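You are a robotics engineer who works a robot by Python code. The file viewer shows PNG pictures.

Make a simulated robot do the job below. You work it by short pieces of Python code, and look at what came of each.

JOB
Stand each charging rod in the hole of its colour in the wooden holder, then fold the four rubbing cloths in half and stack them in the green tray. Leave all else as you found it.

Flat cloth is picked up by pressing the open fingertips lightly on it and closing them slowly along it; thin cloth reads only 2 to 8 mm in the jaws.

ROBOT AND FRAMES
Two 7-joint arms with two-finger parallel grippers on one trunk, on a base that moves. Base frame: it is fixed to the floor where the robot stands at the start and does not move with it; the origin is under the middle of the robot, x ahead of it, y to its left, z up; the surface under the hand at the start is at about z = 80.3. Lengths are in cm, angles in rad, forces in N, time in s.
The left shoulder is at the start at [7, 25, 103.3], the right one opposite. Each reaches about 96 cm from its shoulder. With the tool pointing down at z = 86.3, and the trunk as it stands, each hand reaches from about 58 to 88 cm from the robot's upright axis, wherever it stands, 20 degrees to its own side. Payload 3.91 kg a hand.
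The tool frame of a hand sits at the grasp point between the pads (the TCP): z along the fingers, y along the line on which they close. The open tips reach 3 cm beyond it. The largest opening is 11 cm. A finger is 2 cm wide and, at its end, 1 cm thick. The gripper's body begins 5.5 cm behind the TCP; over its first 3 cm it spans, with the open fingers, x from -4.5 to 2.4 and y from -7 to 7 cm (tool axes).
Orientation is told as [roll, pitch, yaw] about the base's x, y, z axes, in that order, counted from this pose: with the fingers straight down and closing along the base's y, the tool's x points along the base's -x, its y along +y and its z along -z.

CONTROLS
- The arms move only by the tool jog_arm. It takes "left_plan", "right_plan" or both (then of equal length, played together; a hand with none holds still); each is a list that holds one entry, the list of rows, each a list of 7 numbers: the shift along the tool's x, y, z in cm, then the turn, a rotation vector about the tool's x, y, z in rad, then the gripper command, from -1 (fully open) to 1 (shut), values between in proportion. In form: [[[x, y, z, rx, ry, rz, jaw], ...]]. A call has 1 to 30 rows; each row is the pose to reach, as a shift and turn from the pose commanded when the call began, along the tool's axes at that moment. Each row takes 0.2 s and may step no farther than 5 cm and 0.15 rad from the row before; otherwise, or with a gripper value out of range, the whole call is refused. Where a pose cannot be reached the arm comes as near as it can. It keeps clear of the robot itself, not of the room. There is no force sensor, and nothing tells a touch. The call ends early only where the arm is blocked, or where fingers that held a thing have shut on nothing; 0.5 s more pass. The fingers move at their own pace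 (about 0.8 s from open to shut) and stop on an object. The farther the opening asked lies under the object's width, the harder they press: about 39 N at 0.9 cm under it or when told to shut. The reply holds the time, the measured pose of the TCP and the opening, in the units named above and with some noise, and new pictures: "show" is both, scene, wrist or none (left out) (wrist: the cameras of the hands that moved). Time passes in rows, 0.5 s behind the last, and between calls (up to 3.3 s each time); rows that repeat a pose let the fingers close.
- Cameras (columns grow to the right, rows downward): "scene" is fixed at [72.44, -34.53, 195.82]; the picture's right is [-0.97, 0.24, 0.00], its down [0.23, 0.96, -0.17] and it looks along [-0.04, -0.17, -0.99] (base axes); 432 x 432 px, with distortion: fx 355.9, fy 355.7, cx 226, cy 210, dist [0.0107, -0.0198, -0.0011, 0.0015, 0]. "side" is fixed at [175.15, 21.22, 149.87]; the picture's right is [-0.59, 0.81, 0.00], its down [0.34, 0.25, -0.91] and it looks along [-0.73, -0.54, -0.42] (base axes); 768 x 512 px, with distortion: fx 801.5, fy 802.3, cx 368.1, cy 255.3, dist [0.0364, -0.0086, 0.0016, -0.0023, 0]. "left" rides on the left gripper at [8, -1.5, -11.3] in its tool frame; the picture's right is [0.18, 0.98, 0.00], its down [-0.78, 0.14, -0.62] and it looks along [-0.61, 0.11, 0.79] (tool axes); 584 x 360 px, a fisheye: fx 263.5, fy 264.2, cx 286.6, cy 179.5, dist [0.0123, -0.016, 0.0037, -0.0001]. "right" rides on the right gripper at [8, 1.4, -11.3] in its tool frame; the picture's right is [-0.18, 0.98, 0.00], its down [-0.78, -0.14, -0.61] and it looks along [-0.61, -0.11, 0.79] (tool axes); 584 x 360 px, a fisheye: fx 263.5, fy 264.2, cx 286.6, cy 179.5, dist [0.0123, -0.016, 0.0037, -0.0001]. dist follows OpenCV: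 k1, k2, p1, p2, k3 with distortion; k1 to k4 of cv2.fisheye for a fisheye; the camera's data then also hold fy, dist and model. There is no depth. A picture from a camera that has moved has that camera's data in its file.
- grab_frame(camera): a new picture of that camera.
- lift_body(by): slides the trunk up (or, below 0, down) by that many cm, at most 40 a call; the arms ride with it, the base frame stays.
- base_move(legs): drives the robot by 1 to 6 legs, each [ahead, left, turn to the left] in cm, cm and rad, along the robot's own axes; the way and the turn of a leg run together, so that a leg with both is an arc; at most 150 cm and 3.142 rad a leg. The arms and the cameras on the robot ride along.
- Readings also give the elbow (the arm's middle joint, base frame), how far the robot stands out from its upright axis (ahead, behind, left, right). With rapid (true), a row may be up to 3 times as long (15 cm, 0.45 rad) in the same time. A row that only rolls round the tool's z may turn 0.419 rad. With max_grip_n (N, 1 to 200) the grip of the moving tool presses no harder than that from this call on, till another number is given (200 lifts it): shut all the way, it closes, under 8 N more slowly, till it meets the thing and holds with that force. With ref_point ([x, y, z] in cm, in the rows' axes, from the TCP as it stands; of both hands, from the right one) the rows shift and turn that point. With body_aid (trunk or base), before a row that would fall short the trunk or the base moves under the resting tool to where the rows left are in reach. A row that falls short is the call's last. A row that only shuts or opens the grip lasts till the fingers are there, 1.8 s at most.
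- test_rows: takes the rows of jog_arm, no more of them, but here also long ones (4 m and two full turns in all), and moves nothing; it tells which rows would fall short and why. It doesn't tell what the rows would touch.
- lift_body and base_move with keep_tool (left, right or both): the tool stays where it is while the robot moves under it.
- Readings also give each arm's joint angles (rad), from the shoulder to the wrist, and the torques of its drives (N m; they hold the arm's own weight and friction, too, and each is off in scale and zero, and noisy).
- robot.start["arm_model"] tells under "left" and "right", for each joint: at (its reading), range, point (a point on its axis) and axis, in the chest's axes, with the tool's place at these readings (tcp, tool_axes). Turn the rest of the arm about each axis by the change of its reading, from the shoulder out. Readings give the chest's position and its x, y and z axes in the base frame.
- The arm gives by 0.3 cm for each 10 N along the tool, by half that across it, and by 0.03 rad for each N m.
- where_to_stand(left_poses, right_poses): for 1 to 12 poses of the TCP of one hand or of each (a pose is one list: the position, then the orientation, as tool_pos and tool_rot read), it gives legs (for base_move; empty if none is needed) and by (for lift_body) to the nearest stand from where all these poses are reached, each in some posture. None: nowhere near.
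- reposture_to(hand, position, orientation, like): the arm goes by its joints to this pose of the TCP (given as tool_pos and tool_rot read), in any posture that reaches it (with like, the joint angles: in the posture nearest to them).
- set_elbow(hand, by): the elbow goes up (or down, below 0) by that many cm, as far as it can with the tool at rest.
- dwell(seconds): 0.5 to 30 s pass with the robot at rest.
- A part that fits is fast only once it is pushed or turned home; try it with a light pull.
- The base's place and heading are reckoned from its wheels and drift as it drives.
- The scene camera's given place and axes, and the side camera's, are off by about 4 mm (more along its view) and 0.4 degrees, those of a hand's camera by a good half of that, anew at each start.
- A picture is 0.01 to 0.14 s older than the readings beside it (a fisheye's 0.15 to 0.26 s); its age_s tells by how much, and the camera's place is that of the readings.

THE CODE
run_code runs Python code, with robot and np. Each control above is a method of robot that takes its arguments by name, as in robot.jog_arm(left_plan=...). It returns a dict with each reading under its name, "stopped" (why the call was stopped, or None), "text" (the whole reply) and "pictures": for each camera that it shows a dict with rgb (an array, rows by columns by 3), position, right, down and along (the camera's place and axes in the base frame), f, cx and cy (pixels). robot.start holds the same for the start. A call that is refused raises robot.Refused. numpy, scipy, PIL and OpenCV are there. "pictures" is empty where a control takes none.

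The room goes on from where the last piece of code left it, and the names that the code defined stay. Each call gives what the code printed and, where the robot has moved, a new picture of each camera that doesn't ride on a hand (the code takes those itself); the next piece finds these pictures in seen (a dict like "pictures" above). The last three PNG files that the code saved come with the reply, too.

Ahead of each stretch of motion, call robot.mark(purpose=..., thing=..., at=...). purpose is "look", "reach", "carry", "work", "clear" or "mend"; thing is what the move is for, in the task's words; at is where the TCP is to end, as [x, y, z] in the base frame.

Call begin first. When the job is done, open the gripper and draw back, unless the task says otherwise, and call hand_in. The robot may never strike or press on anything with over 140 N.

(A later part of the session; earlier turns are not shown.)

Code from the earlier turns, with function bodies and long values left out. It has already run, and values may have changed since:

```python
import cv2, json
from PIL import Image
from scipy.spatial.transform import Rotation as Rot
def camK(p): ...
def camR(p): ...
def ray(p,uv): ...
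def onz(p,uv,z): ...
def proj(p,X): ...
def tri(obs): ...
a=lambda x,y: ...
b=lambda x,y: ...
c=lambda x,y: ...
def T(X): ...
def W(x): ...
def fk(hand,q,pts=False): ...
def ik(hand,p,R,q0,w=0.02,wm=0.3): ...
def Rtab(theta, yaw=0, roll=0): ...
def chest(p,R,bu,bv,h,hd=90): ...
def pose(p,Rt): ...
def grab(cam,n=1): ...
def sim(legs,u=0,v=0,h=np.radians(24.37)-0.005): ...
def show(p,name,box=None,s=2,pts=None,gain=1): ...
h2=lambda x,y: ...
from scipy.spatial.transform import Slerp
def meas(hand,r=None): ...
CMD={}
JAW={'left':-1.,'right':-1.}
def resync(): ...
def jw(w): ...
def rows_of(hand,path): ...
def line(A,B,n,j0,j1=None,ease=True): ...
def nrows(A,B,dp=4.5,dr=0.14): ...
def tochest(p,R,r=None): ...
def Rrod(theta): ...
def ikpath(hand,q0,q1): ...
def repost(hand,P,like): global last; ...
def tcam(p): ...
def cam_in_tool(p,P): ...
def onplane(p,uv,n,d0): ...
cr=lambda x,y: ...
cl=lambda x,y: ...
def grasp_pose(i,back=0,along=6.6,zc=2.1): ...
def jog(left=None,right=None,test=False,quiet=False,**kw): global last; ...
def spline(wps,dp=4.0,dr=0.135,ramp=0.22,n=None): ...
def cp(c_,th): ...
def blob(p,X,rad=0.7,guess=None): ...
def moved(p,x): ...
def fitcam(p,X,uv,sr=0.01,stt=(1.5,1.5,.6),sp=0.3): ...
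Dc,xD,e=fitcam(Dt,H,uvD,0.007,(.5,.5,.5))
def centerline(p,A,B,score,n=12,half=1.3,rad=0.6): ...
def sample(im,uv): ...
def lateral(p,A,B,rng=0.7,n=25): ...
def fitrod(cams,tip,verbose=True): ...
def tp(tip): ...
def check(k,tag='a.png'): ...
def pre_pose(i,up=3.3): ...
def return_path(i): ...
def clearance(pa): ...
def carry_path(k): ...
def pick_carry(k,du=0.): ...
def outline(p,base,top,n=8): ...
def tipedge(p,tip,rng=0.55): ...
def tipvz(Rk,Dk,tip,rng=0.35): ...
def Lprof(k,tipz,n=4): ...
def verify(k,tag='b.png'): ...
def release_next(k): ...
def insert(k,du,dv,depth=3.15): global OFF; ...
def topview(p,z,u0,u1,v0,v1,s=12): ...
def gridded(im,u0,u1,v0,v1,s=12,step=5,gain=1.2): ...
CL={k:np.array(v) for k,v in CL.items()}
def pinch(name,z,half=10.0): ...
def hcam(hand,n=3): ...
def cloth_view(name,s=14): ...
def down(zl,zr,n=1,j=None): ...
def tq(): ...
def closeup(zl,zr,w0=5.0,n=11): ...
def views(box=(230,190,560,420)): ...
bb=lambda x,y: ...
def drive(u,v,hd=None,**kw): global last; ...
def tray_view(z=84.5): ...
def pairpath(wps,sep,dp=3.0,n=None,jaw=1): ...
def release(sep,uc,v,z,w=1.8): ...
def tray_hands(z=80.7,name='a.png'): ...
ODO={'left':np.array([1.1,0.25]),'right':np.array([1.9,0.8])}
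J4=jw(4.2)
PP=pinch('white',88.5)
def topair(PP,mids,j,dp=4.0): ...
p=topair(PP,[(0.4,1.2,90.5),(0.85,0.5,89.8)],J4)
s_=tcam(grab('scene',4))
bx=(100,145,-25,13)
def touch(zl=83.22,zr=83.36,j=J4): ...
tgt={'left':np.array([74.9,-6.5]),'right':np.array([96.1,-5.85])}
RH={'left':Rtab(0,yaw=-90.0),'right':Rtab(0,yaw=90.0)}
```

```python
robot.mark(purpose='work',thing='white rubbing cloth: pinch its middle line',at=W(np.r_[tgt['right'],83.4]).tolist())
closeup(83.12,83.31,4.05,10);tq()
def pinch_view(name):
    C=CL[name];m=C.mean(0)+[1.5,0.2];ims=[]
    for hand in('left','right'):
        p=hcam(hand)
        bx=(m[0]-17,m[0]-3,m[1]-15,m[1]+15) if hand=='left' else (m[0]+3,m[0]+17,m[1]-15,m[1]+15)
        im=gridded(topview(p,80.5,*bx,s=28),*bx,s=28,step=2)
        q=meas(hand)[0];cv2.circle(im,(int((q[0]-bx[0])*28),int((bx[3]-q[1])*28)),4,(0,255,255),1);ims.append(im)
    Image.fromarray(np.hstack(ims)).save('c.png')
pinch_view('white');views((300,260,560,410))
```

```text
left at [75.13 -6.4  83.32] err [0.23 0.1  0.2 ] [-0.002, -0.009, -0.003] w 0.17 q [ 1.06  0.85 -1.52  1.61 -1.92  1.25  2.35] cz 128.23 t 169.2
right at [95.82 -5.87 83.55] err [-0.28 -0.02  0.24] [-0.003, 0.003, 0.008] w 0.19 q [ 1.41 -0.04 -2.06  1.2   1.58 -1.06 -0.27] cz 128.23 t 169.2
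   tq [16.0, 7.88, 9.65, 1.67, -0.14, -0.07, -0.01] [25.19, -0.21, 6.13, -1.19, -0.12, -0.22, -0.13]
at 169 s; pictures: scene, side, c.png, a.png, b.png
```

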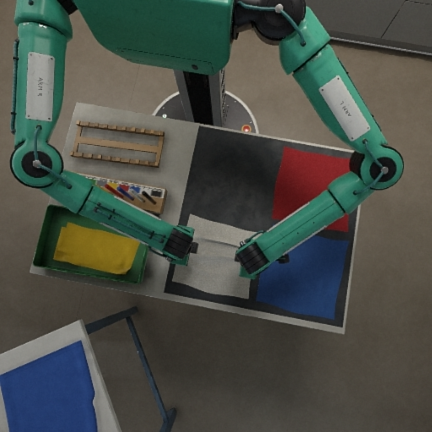

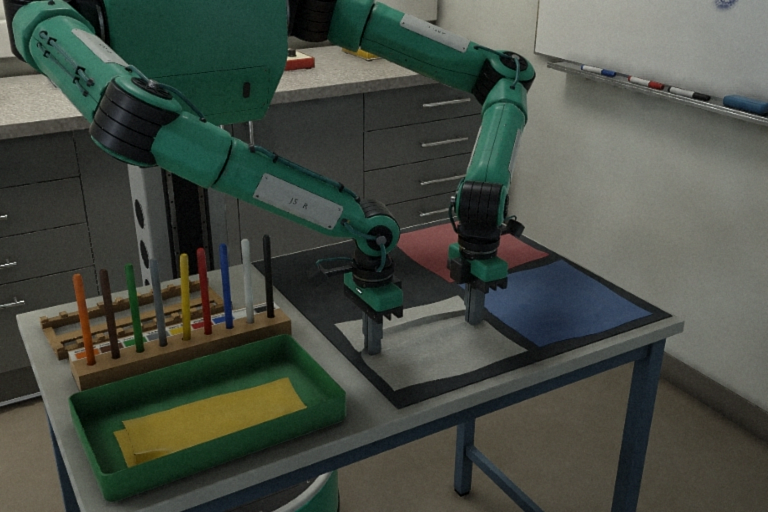

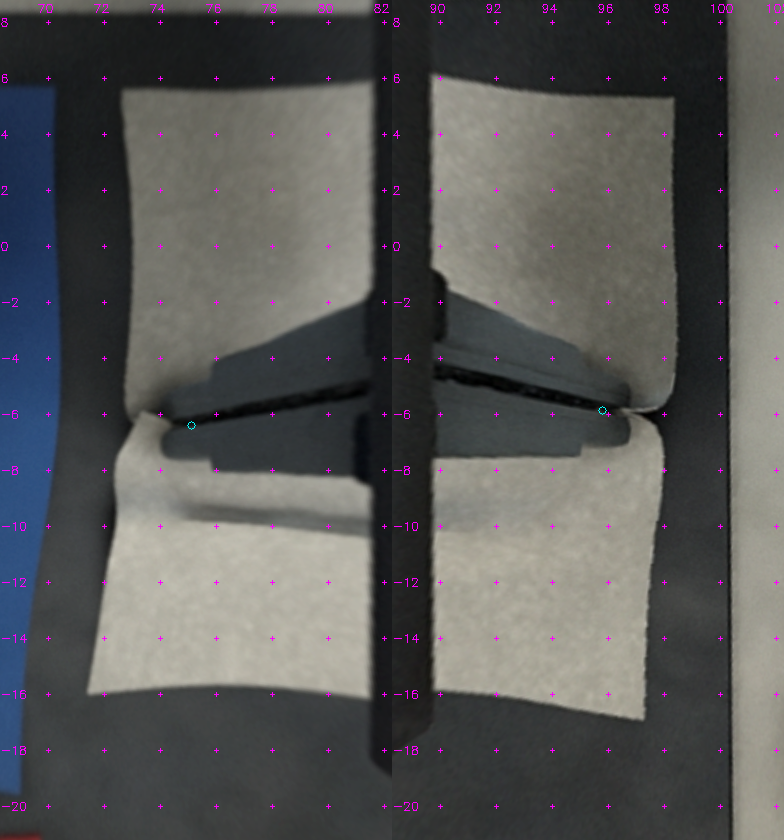

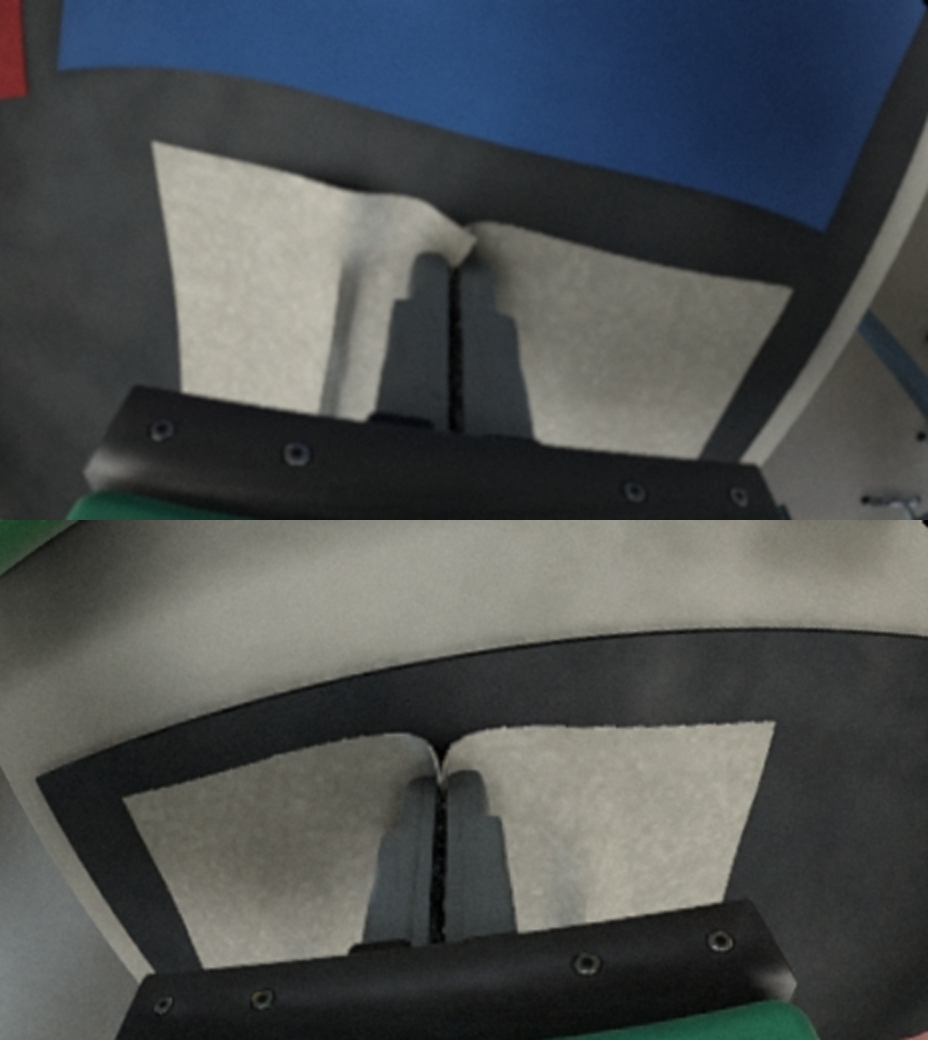

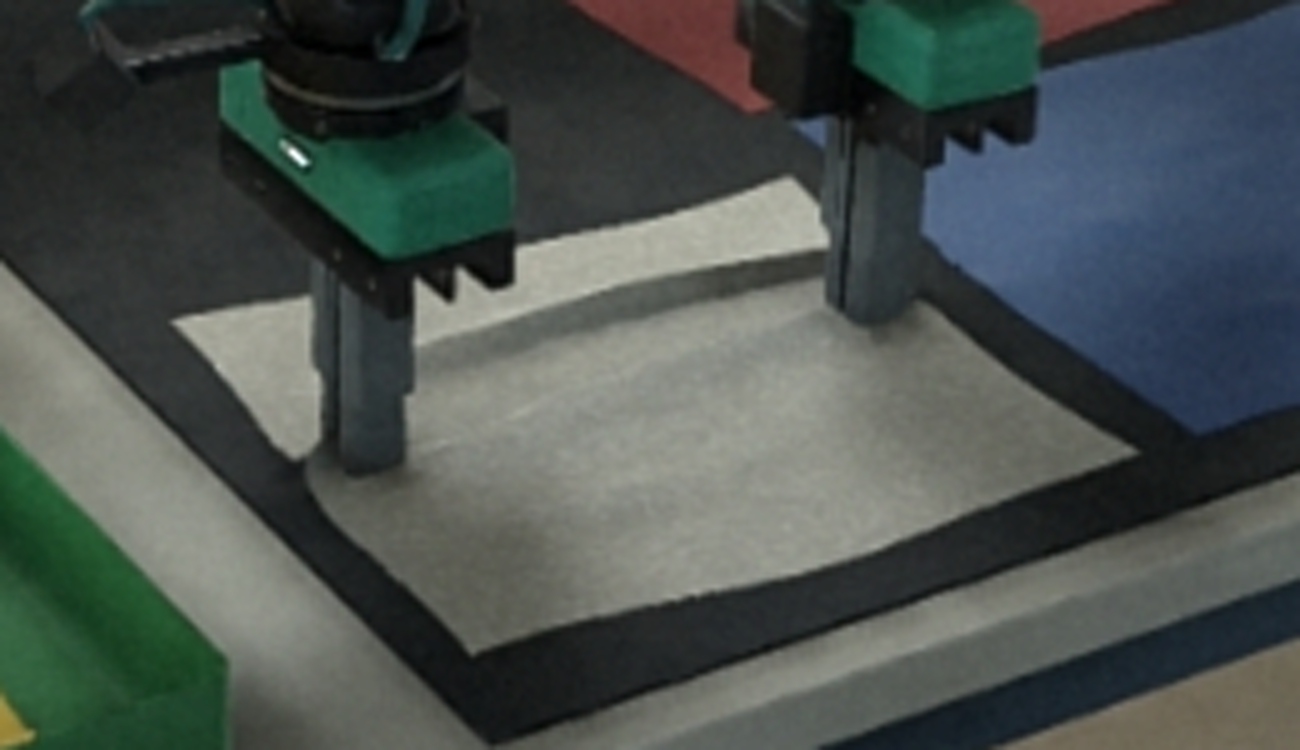

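```python
robot.mark(purpose='work',thing='white rubbing cloth: fold in half',at=W(np.r_[tgt['right'],100.6]).tolist())
def lift(top=100.6):
    zs=[83.9,85.2,87,89.2,91.6,94,96.4,98.6,top-0.6,top]
    return jog(left=[(np.r_[tgt['left'],z-0.15],RH['left'],1) for z in zs],right=[(np.r_[tgt['right'],z],RH['right'],1) for z in zs])
lift()
def hang_view(name='c.png'):
    Dk=moved(tcam(grab('side',3)),xD);l=meas('left')[0];r_=meas('right')[0];v_=(l[1]+r_[1])/2-0.5;u0=l[0]-1.5-7;u1=r_[0]-1.5+7;s=30
    uu,zz=np.meshgrid(np.arange(u0,u1,1/s),np.arange(101,82,-1/s))
    uv=proj(Dk,np.c_[uu.ravel(),np.full(uu.size,v_),zz.ravel()]).reshape(*uu.shape,2).astype(np.float32)
    im=cv2.remap(Dk['rgb'],uv[...,0],uv[...,1],cv2.INTER_CUBIC)
    Image.fromarray(gridded(im,u0,u1,82,101,s=s,step=2,gain=1.6)).save(name)
hang_view();views((300,160,560,410))
```

```text
left at [ 75.08  -6.43 100.39] err [ 0.18  0.07 -0.06] [-0.002, -0.014, -0.003] w 0.17 q [ 1.28  0.95 -1.41  1.81 -1.75  1.52  2.4 ] cz 128.32 t 171.7
right at [ 95.91  -5.9  100.53] err [-0.19 -0.05 -0.07] [-0.005, 0.009, 0.006] w 0.19 q [ 1.66  0.05 -1.91  1.42  1.71 -1.24 -0.22] cz 128.32 t 171.7
at 173 s; pictures: scene, side, c.png, a.png, b.png
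```

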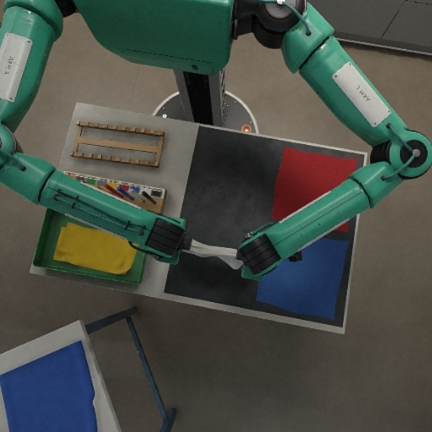

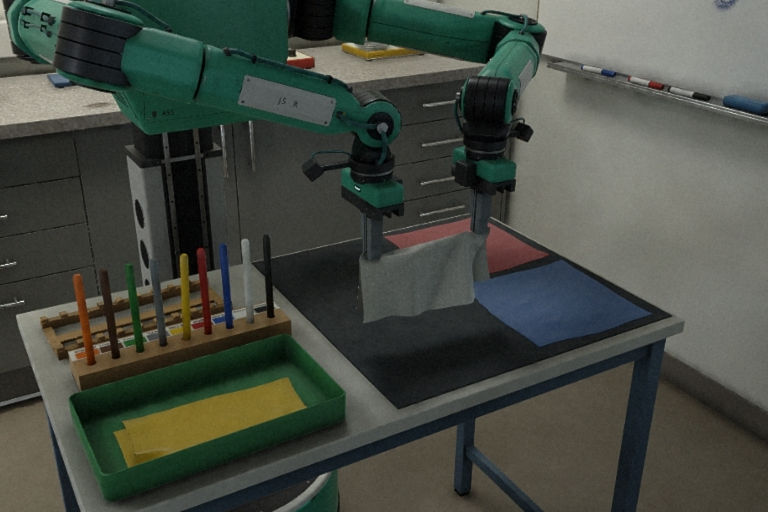

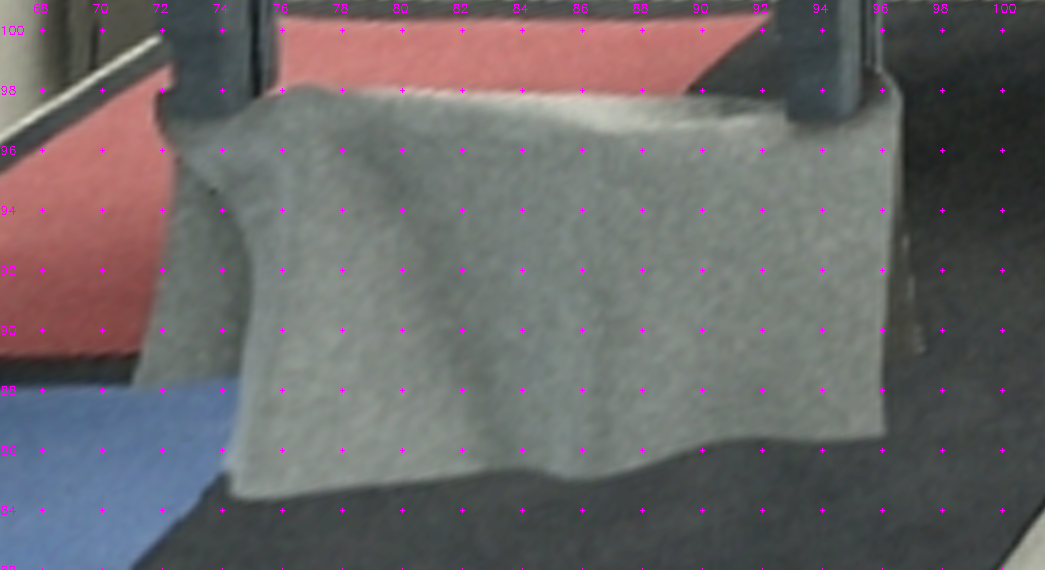

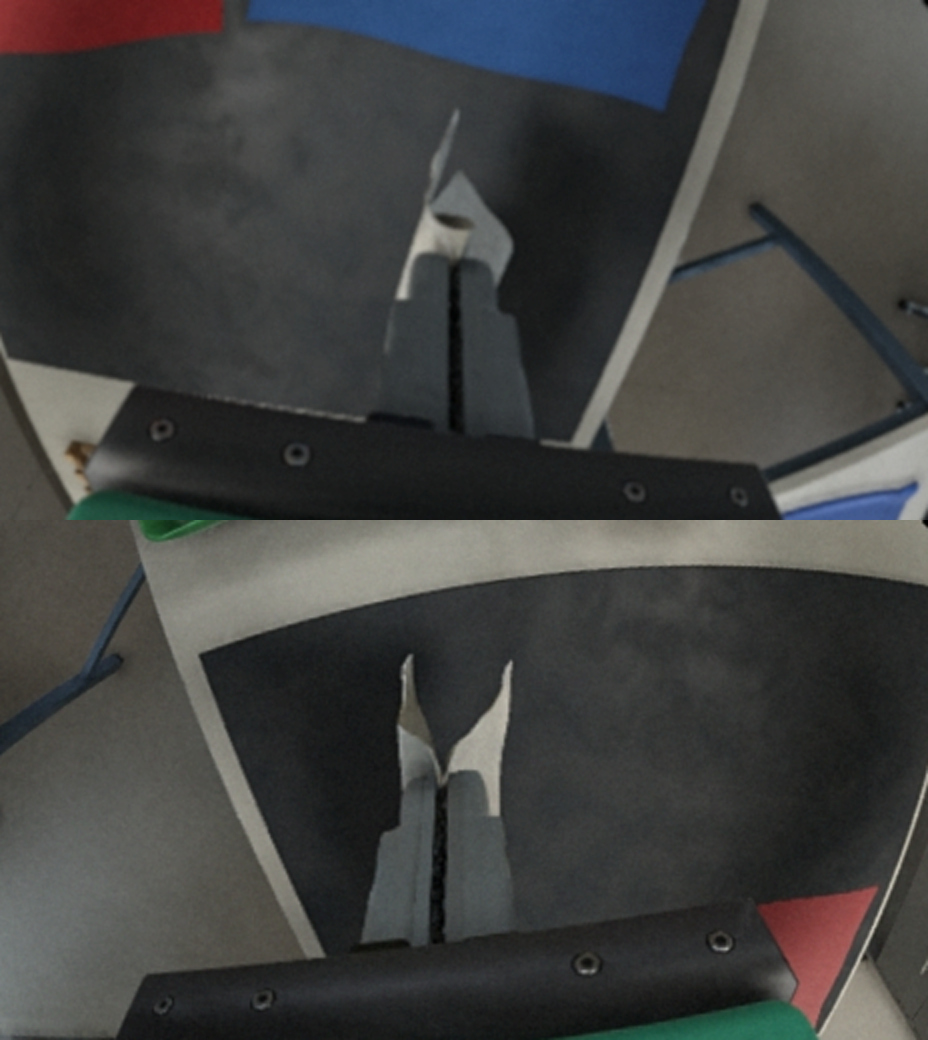

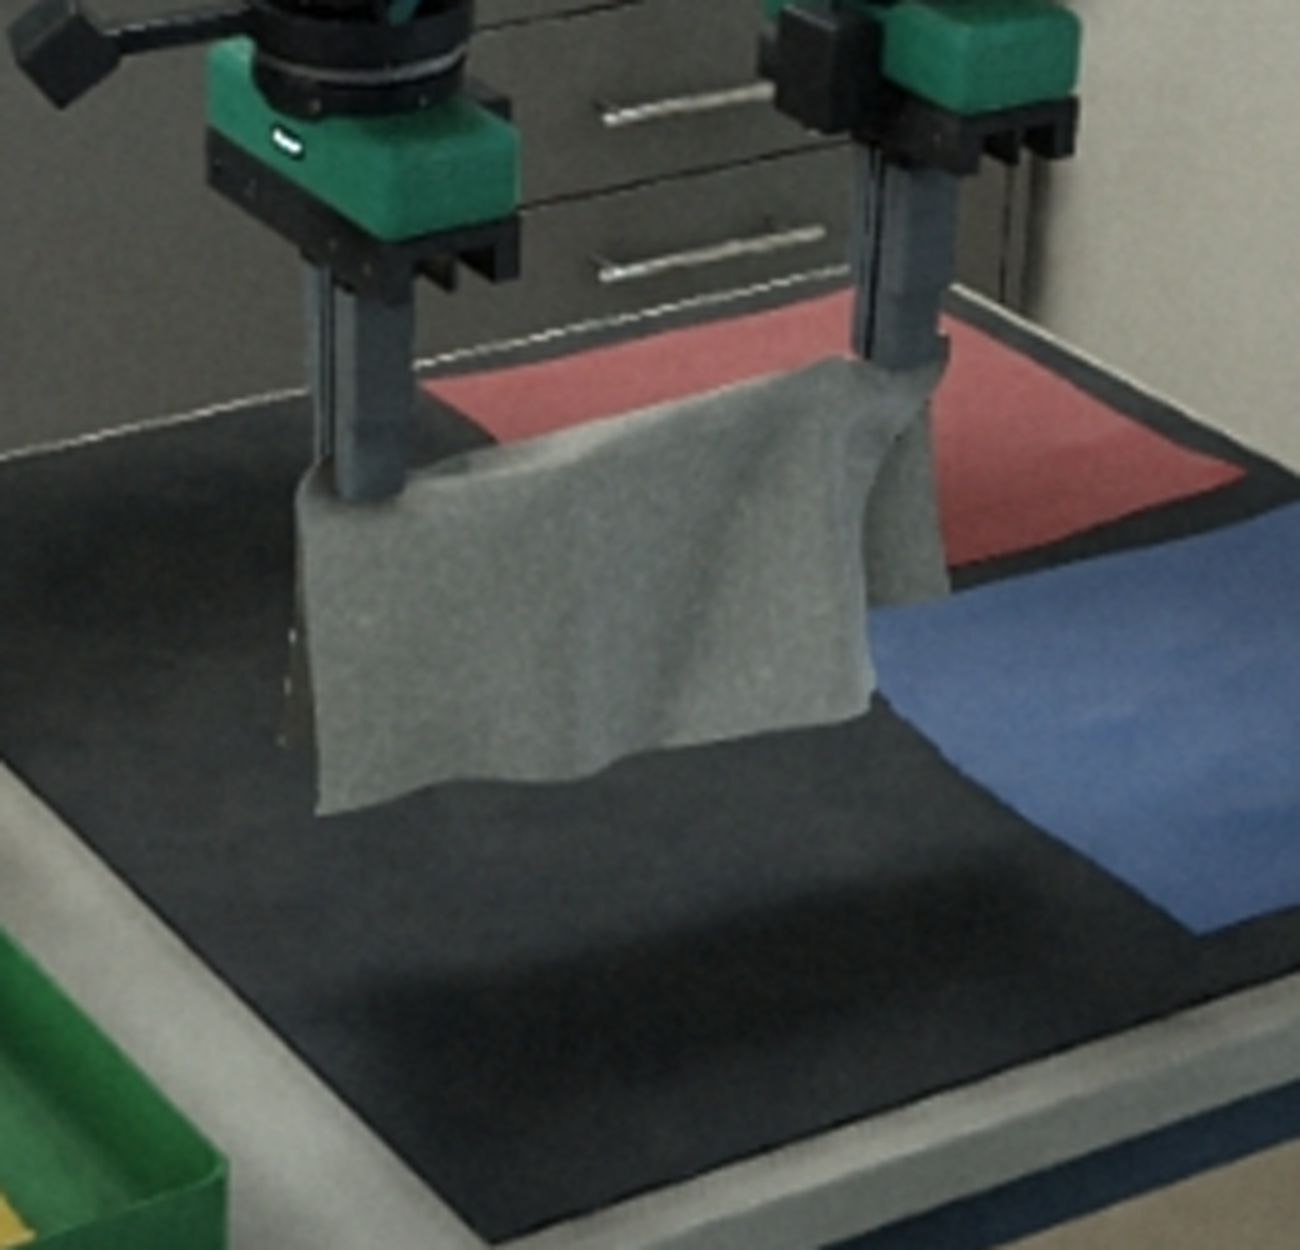

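```python
Dk=moved(tcam(grab('side',3)),xD);Lk=hcam('left');Rk=hcam('right')
def corners3(Lpx,Rpx,Dpx,box0):
    cc=lambda x,y:(60+(x+.5)/2-.5,(y+.5)/2-.5);dd=lambda x,y:(box0[0]+(x+.5)/box0[2]-.5,box0[1]+(y+.5)/box0[2]-.5)
    for nm,cam,off,px,dp_ in(('L far',Lk,ODO['left'],Lpx[0],Dpx[0]),('L near',Lk,ODO['left'],Lpx[1],Dpx[1]),('R far',Rk,ODO['right'],Rpx[0],Dpx[2]),('R near',Rk,ODO['right'],Rpx[1],Dpx[3])):
        Dm=moved(Dk,np.r_[0,0,0,off,0]);X,e=tri([(cam,cc(*px)),(Dm,dd(*dp_))]);tip=meas('left' if nm[0]=='L' else 'right')[0]-[0,0,3]
        print(nm,X,X-tip,np.linalg.norm(X-tip).round(2),e)
corners3([(461,172),(457,110)],[(410,135),(511,140)],[(870,712),(948,595),(320,815),(280,742)],(300,160,5))
show(grab('scene',4),'a.png',(150,215,290,290),9,gain=1.3)
show(Lk,'b.png',(240,30,340,160),8,gain=1.5)
```

```text
L far [75.6  -5.84 84.74] [  0.52   0.59 -12.65] 12.67 [array([-0.2,  0.2]), array([0.2, 0. ])]
L near [71.72 -6.81 87.83] [-3.36 -0.38 -9.56] 10.14 [array([-0.7,  0.5]), array([0.5, 0.1])]
R far [98.3  -4.62 87.15] [  2.38   1.28 -10.38] 10.73 [array([ 0.1, -0.7]), array([ 0.4, -0.1])]
R near [97.24 -9.23 87.27] [  1.33  -3.33 -10.26] 10.87 [array([ 0.1, -0.4]), array([ 0.2, -0.1])]
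at 173 s; pictures: a.png, b.png
```

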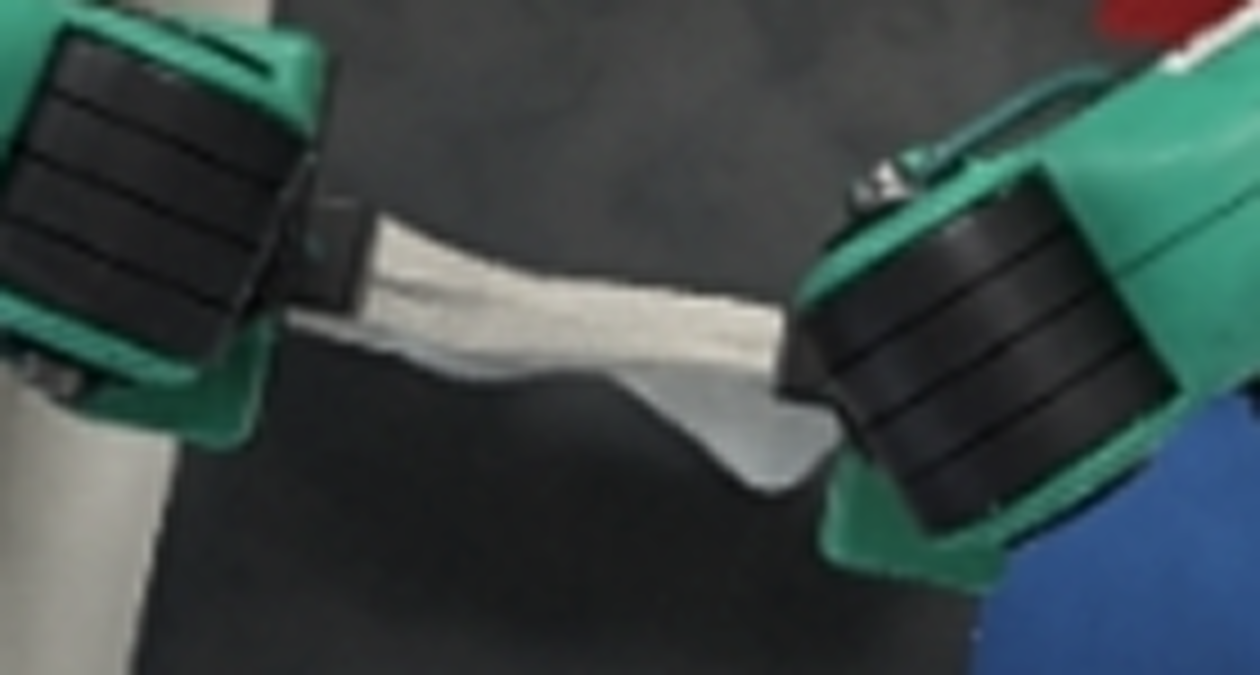

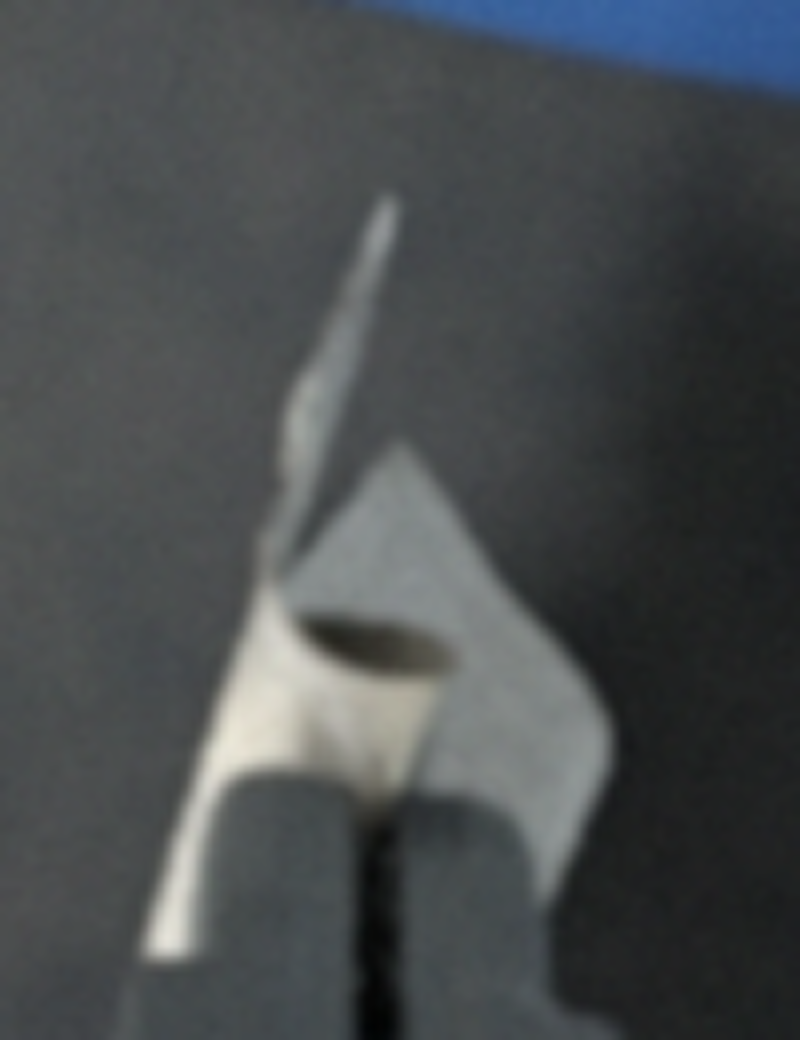

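```python
HOFF={'left':np.array([-0.1,-0.35,-0.15]),'right':np.array([0.1,0,0])}
sep=20.65;UC=124.4
robot.mark(purpose='carry',thing='white rubbing cloth',at=W([134.7,4.8,85]).tolist())
p1=pairpath([(92,-6.4,102,0.5),(114,-7.2,102,1),(122.5,-7.6,100.5,1),(UC,-7.7,97.6,1),(UC,-7.1,95.6,1),(UC,-5.8,94.0,1),(UC,-3.9,92.2,1)],sep,dp=2.6)
print(len(p1['left']),jog(**p1,test=True)['text'])
jog(**p1)
views((40,260,380,500))
```

```text
21 every row is in reach
left at [114.   -4.4  92.2] err [0.03 0.03 0.15] [0.004, -0.009, -0.004] w 0.17 q [ 1.23  0.07 -1.54  1.32 -1.91  1.48  2.82] cz 128.33 t 178.8
right at [134.68  -3.63  92.05] err [-0.15  0.09 -0.15] [-0.002, 0.002, 0.006] w 0.19 q [ 1.63  0.81 -2.11  1.68  1.56 -1.07 -0.72] cz 128.33 t 178.8
at 179 s; pictures: scene, side, a.png, b.png
```

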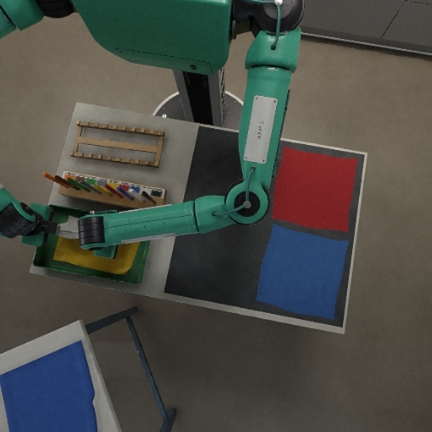

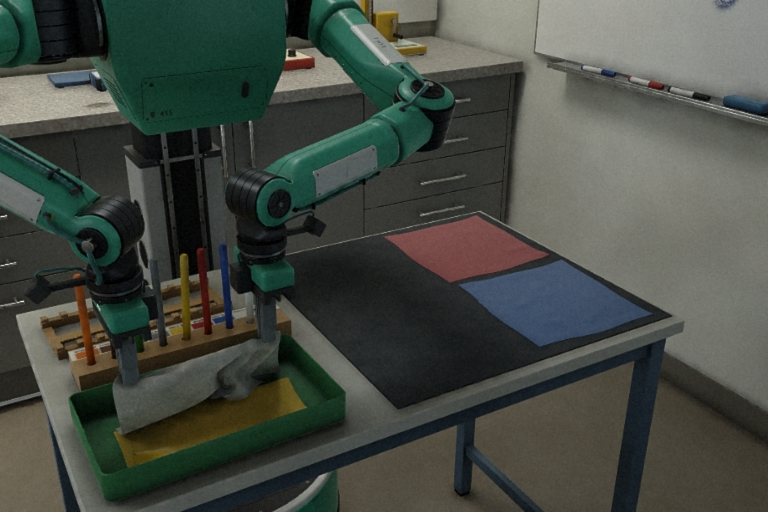

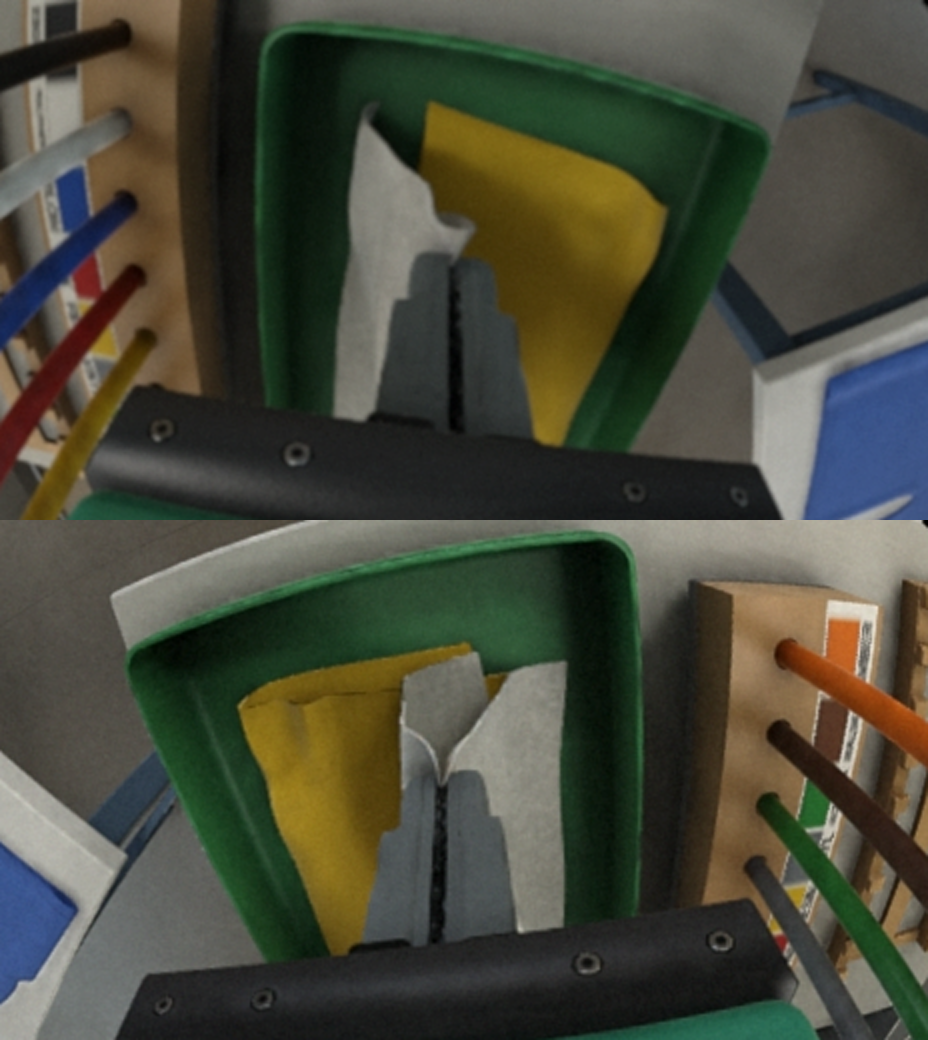

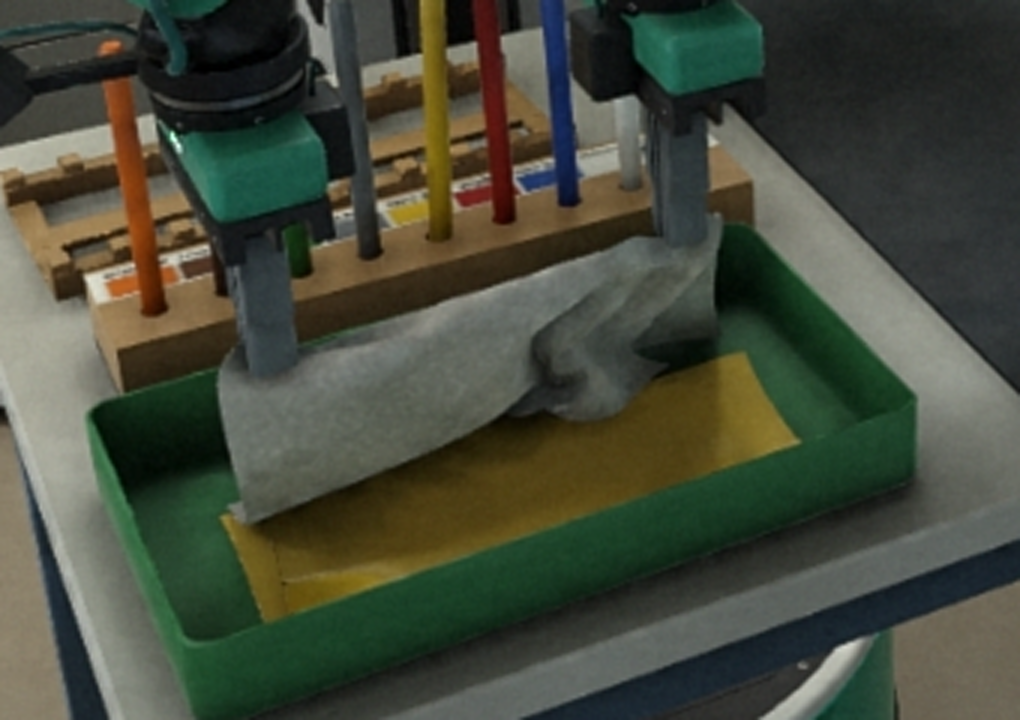

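```python
robot.mark(purpose='mend',thing='white rubbing cloth',at=W([134.7,-9.8,99]).tolist())
p=pairpath([(UC,-5.0,95,1),(UC,-7.5,98.2,1),(UC,-9.8,99.2,1)],sep-0.2,dp=2.0)
jog(**p)
views((40,220,380,500))
```

```text
left at [114.06 -10.3   99.16] err [-0.01  0.03  0.11] [0.003, -0.009, -0.002] w 0.17 q [ 1.3   0.12 -1.51  1.58 -1.84  1.59  3.01] cz 128.32 t 180.7
right at [134.6   -9.55  99.14] err [-0.12  0.07 -0.06] [-0.002, 0.005, 0.005] w 0.19 q [ 1.78  0.95 -2.11  1.94  1.55 -1.18 -0.61] cz 128.32 t 180.7
at 182 s; pictures: scene, side, a.png, b.png
```

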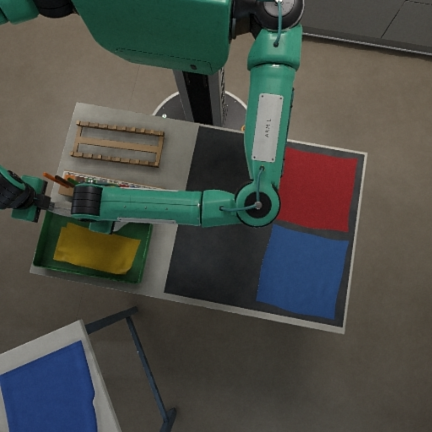

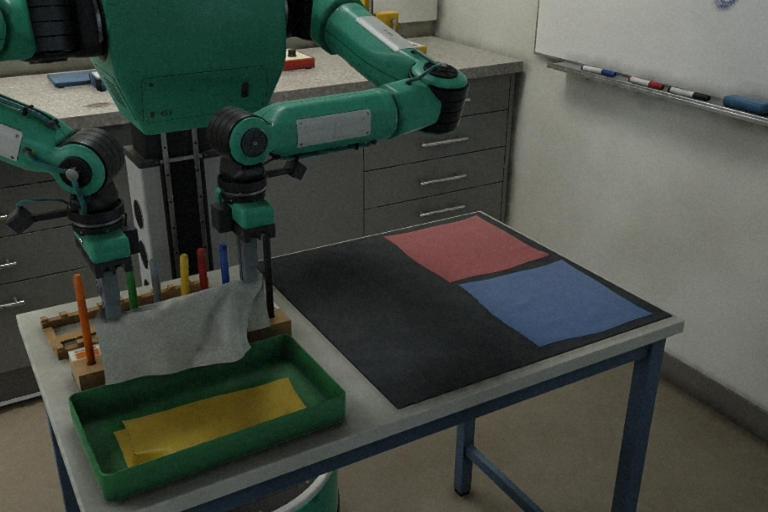

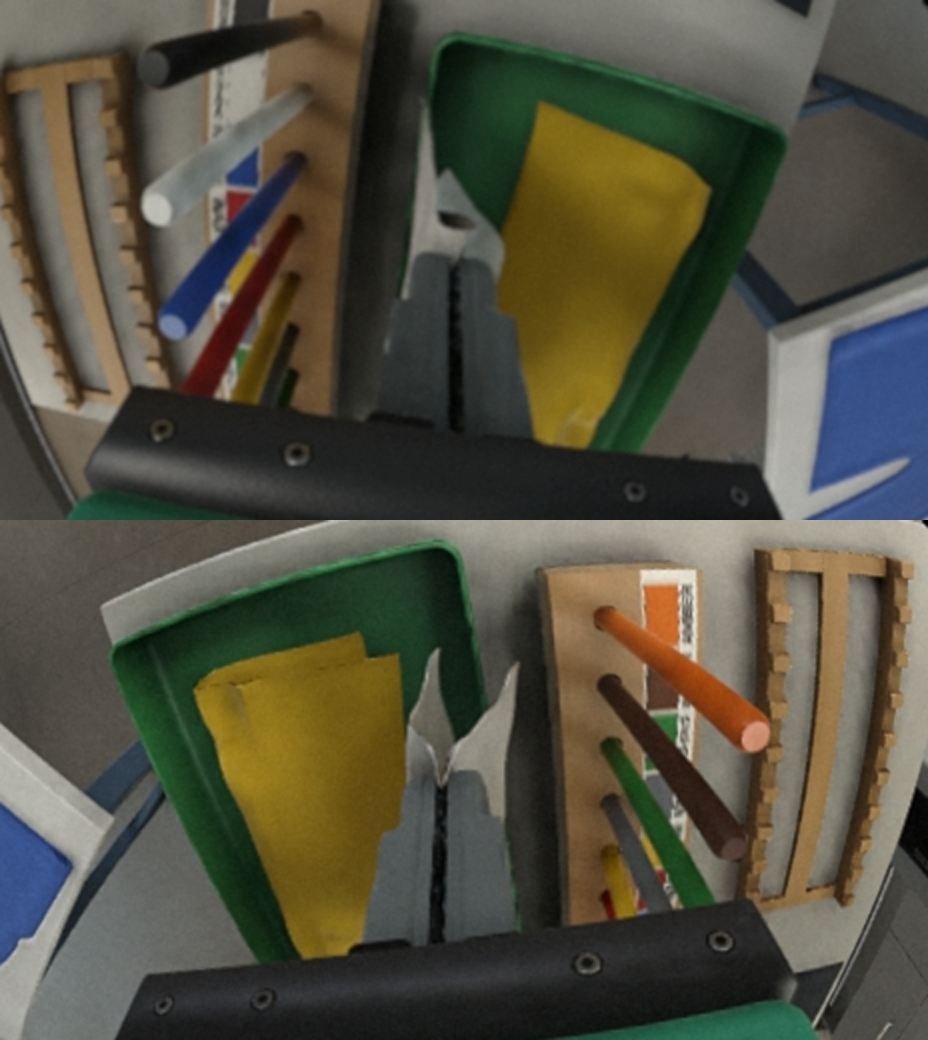

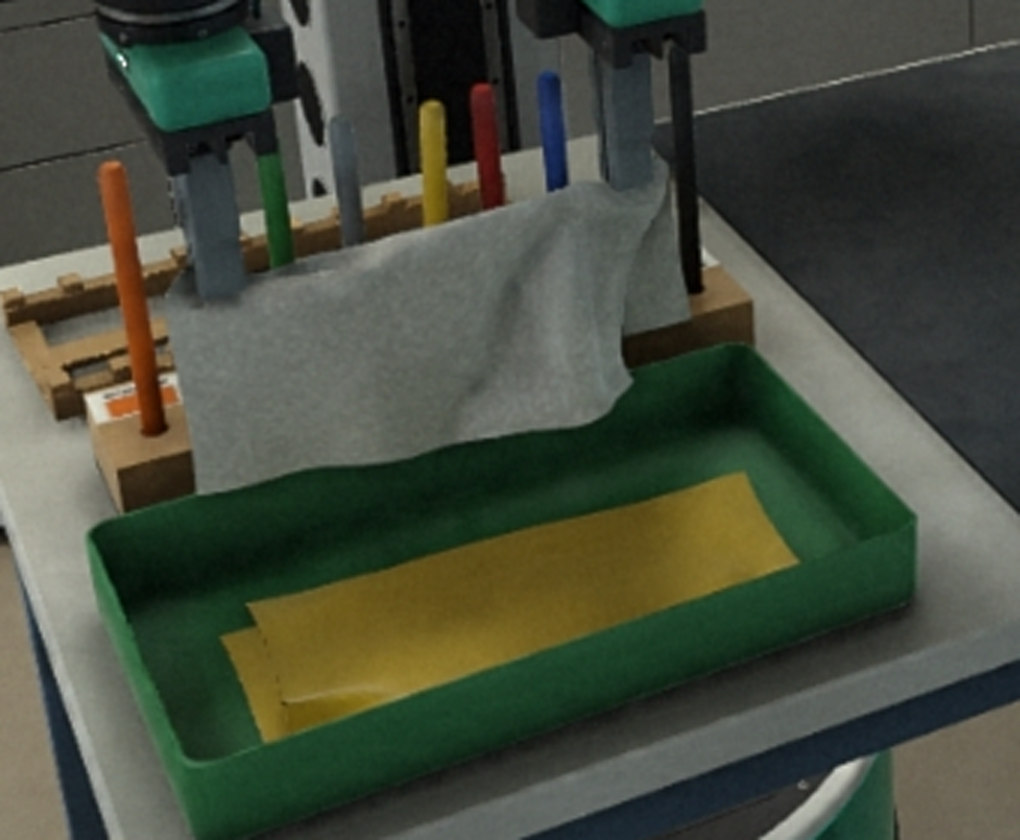

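```python
def leanL(P,deg):
    tip=P[0]+P[1][:,2]*2.6;R=Rot.from_euler('y',deg,degrees=True).as_matrix()@P[1];return (tip-R[:,2]*2.6,R)
P=leanL(CMD['left'],13);print(P[1][:,2],P[0])
pa=line(CMD['left'],P,3,1)
print(jog(left=pa,test=True)['text'])
```

```text
[-0.22  0.   -0.97] [114.66 -10.33  98.98]
every row is in reach
at 182 s; pictures: scene, side
```

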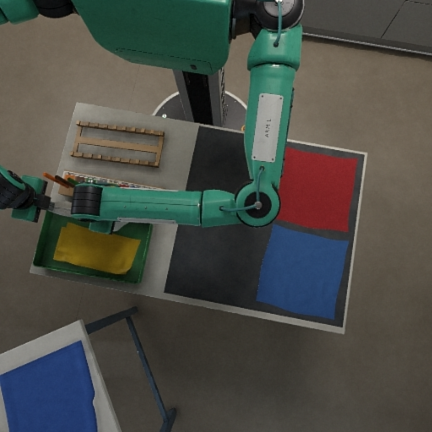

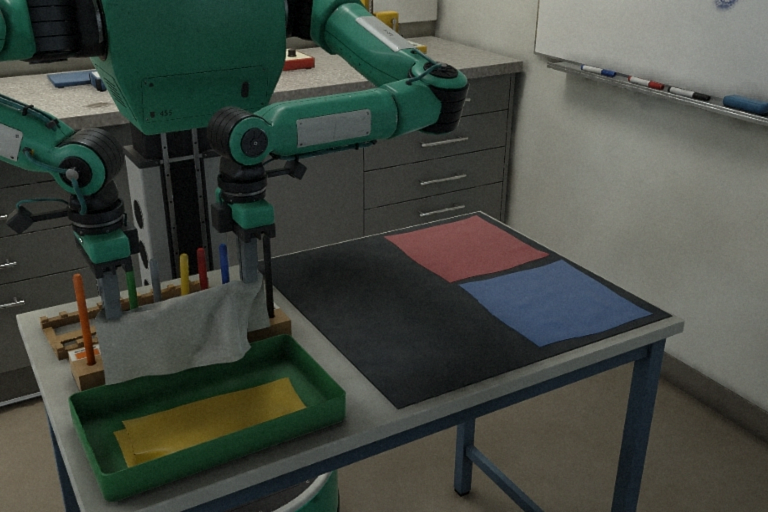

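```python
jog(left=pa)
views((40,220,380,500))
```

```text
left at [114.81 -10.32  99.15] err [0.14 0.01 0.17] [0.001, -0.008, -0.003] w 0.17 q [ 1.32  0.   -1.55  1.46 -1.85  1.78  3.02] cz 128.25 t 183.3
at 184 s; pictures: scene, side, a.png, b.png
```

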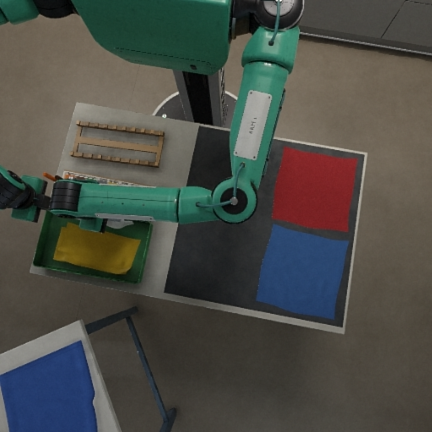

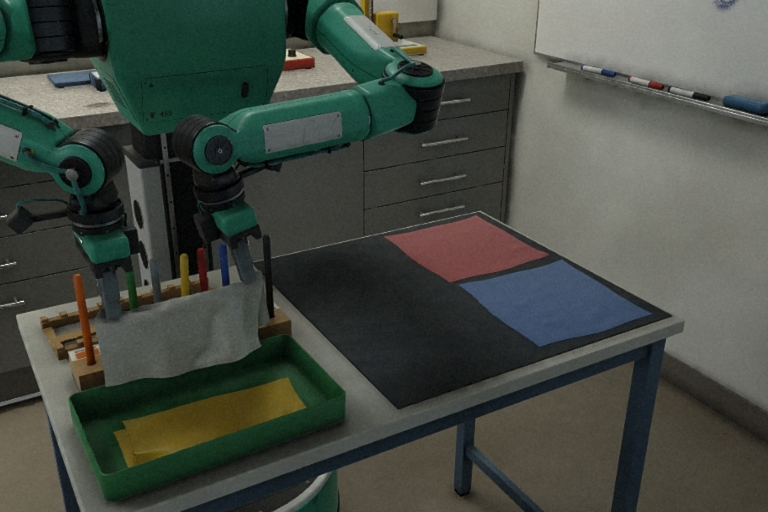

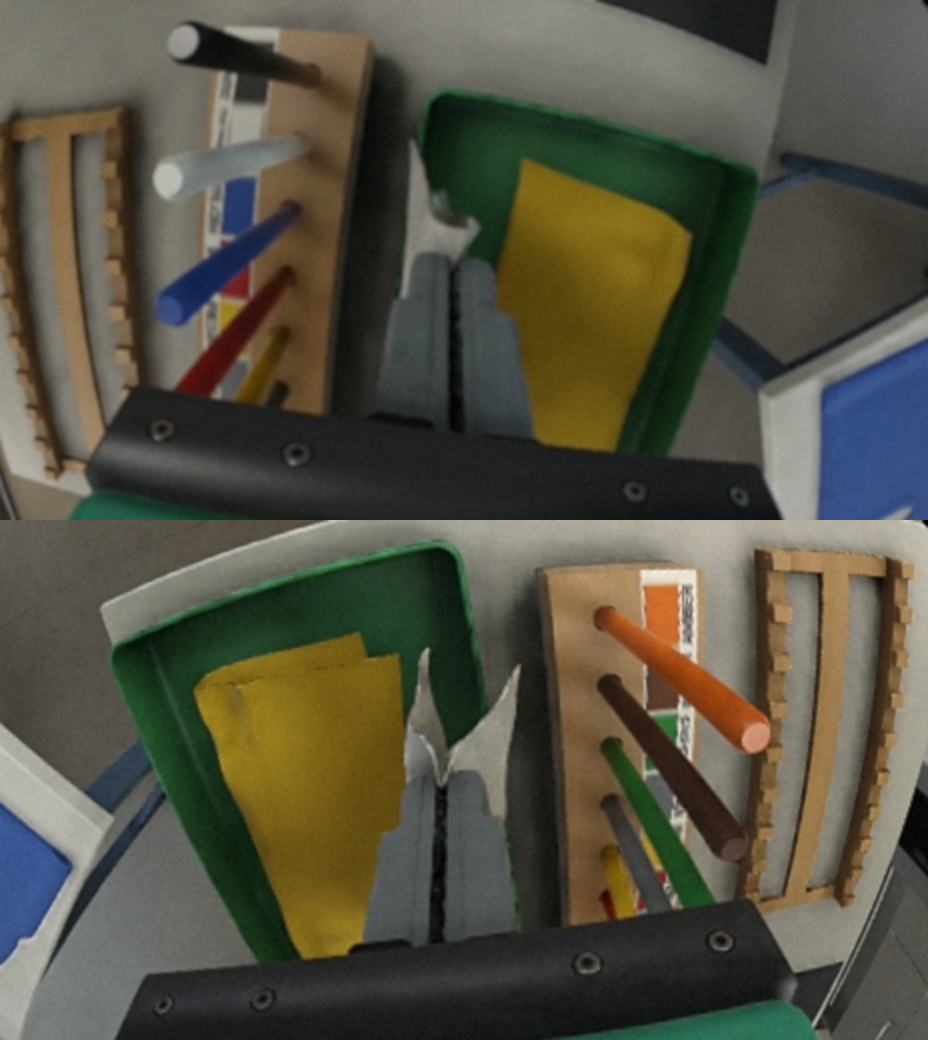

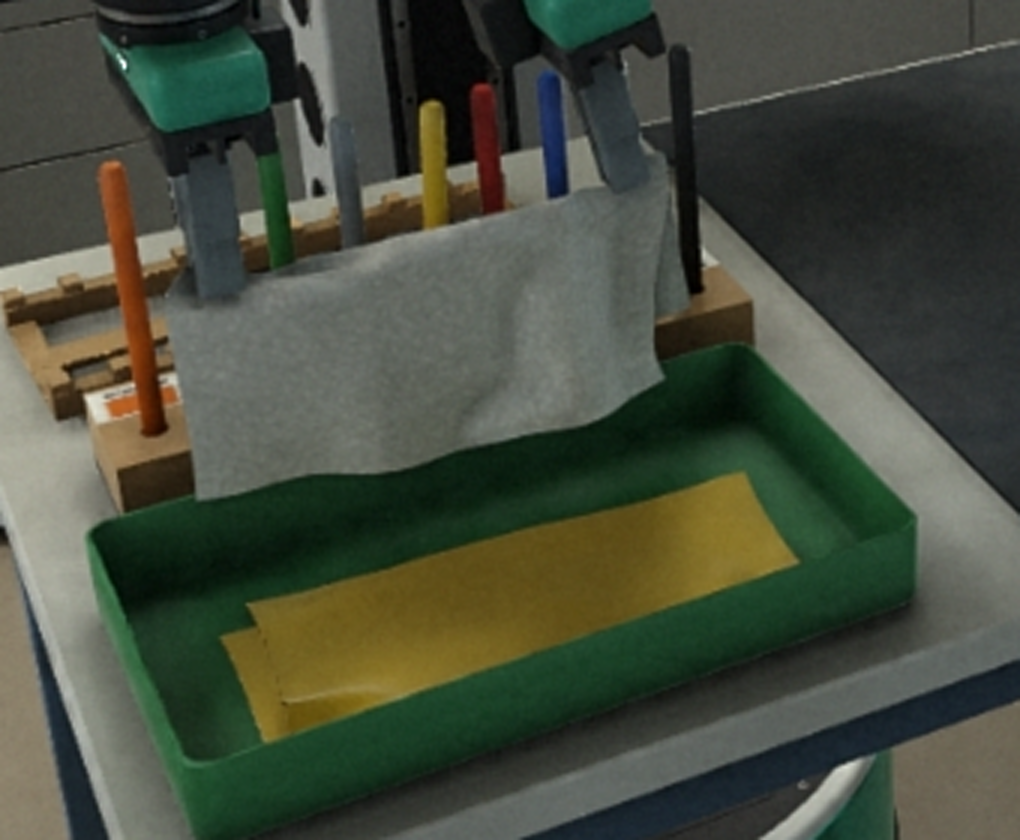

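```python
def pairpath2(wps,sep,lean0,leans,**kw):
    """as pairpath, the left hand leaning about its tips"""
    keep=CMD['left'];CMD['left']=leanL(keep,-lean0)
    p=pairpath(wps,sep,**kw);CMD['left']=keep;n=len(p['left'])
    p['left']=[(*leanL((q[0],q[1]),lean0+(leans-lean0)*(i+1)/n),q[2]) for i,q in enumerate(p['left'])]
    return p
robot.mark(purpose='carry',thing='white rubbing cloth',at=W([134.7,4.8,85]).tolist())
p=pairpath2([(UC,-9.7,97.3,1),(UC,-8.8,96.0,1),(UC,-7,94.8,1),(UC,-4.8,93.4,1),(UC,-2.4,91.5,1)],sep-0.1,13,13,dp=1.5)
print(len(p['left']),jog(**p,test=True)['text'])
jog(**p)
views((40,260,380,500))
```

```text
10 every row is in reach
left at [114.66  -2.89  91.47] err [0.05 0.04 0.19] [0.001, -0.009, -0.005] w 0.17 q [ 1.26 -0.07 -1.61  1.11 -1.93  1.63  2.78] cz 128.16 t 186.3
right at [134.6   -2.07  91.33] err [-0.18  0.15 -0.17] [-0.002, 0.005, 0.004] w 0.19 q [ 1.61  0.79 -2.1   1.62  1.57 -1.07 -0.75] cz 128.16 t 186.3
at 186 s; pictures: scene, side, a.png, b.png
```

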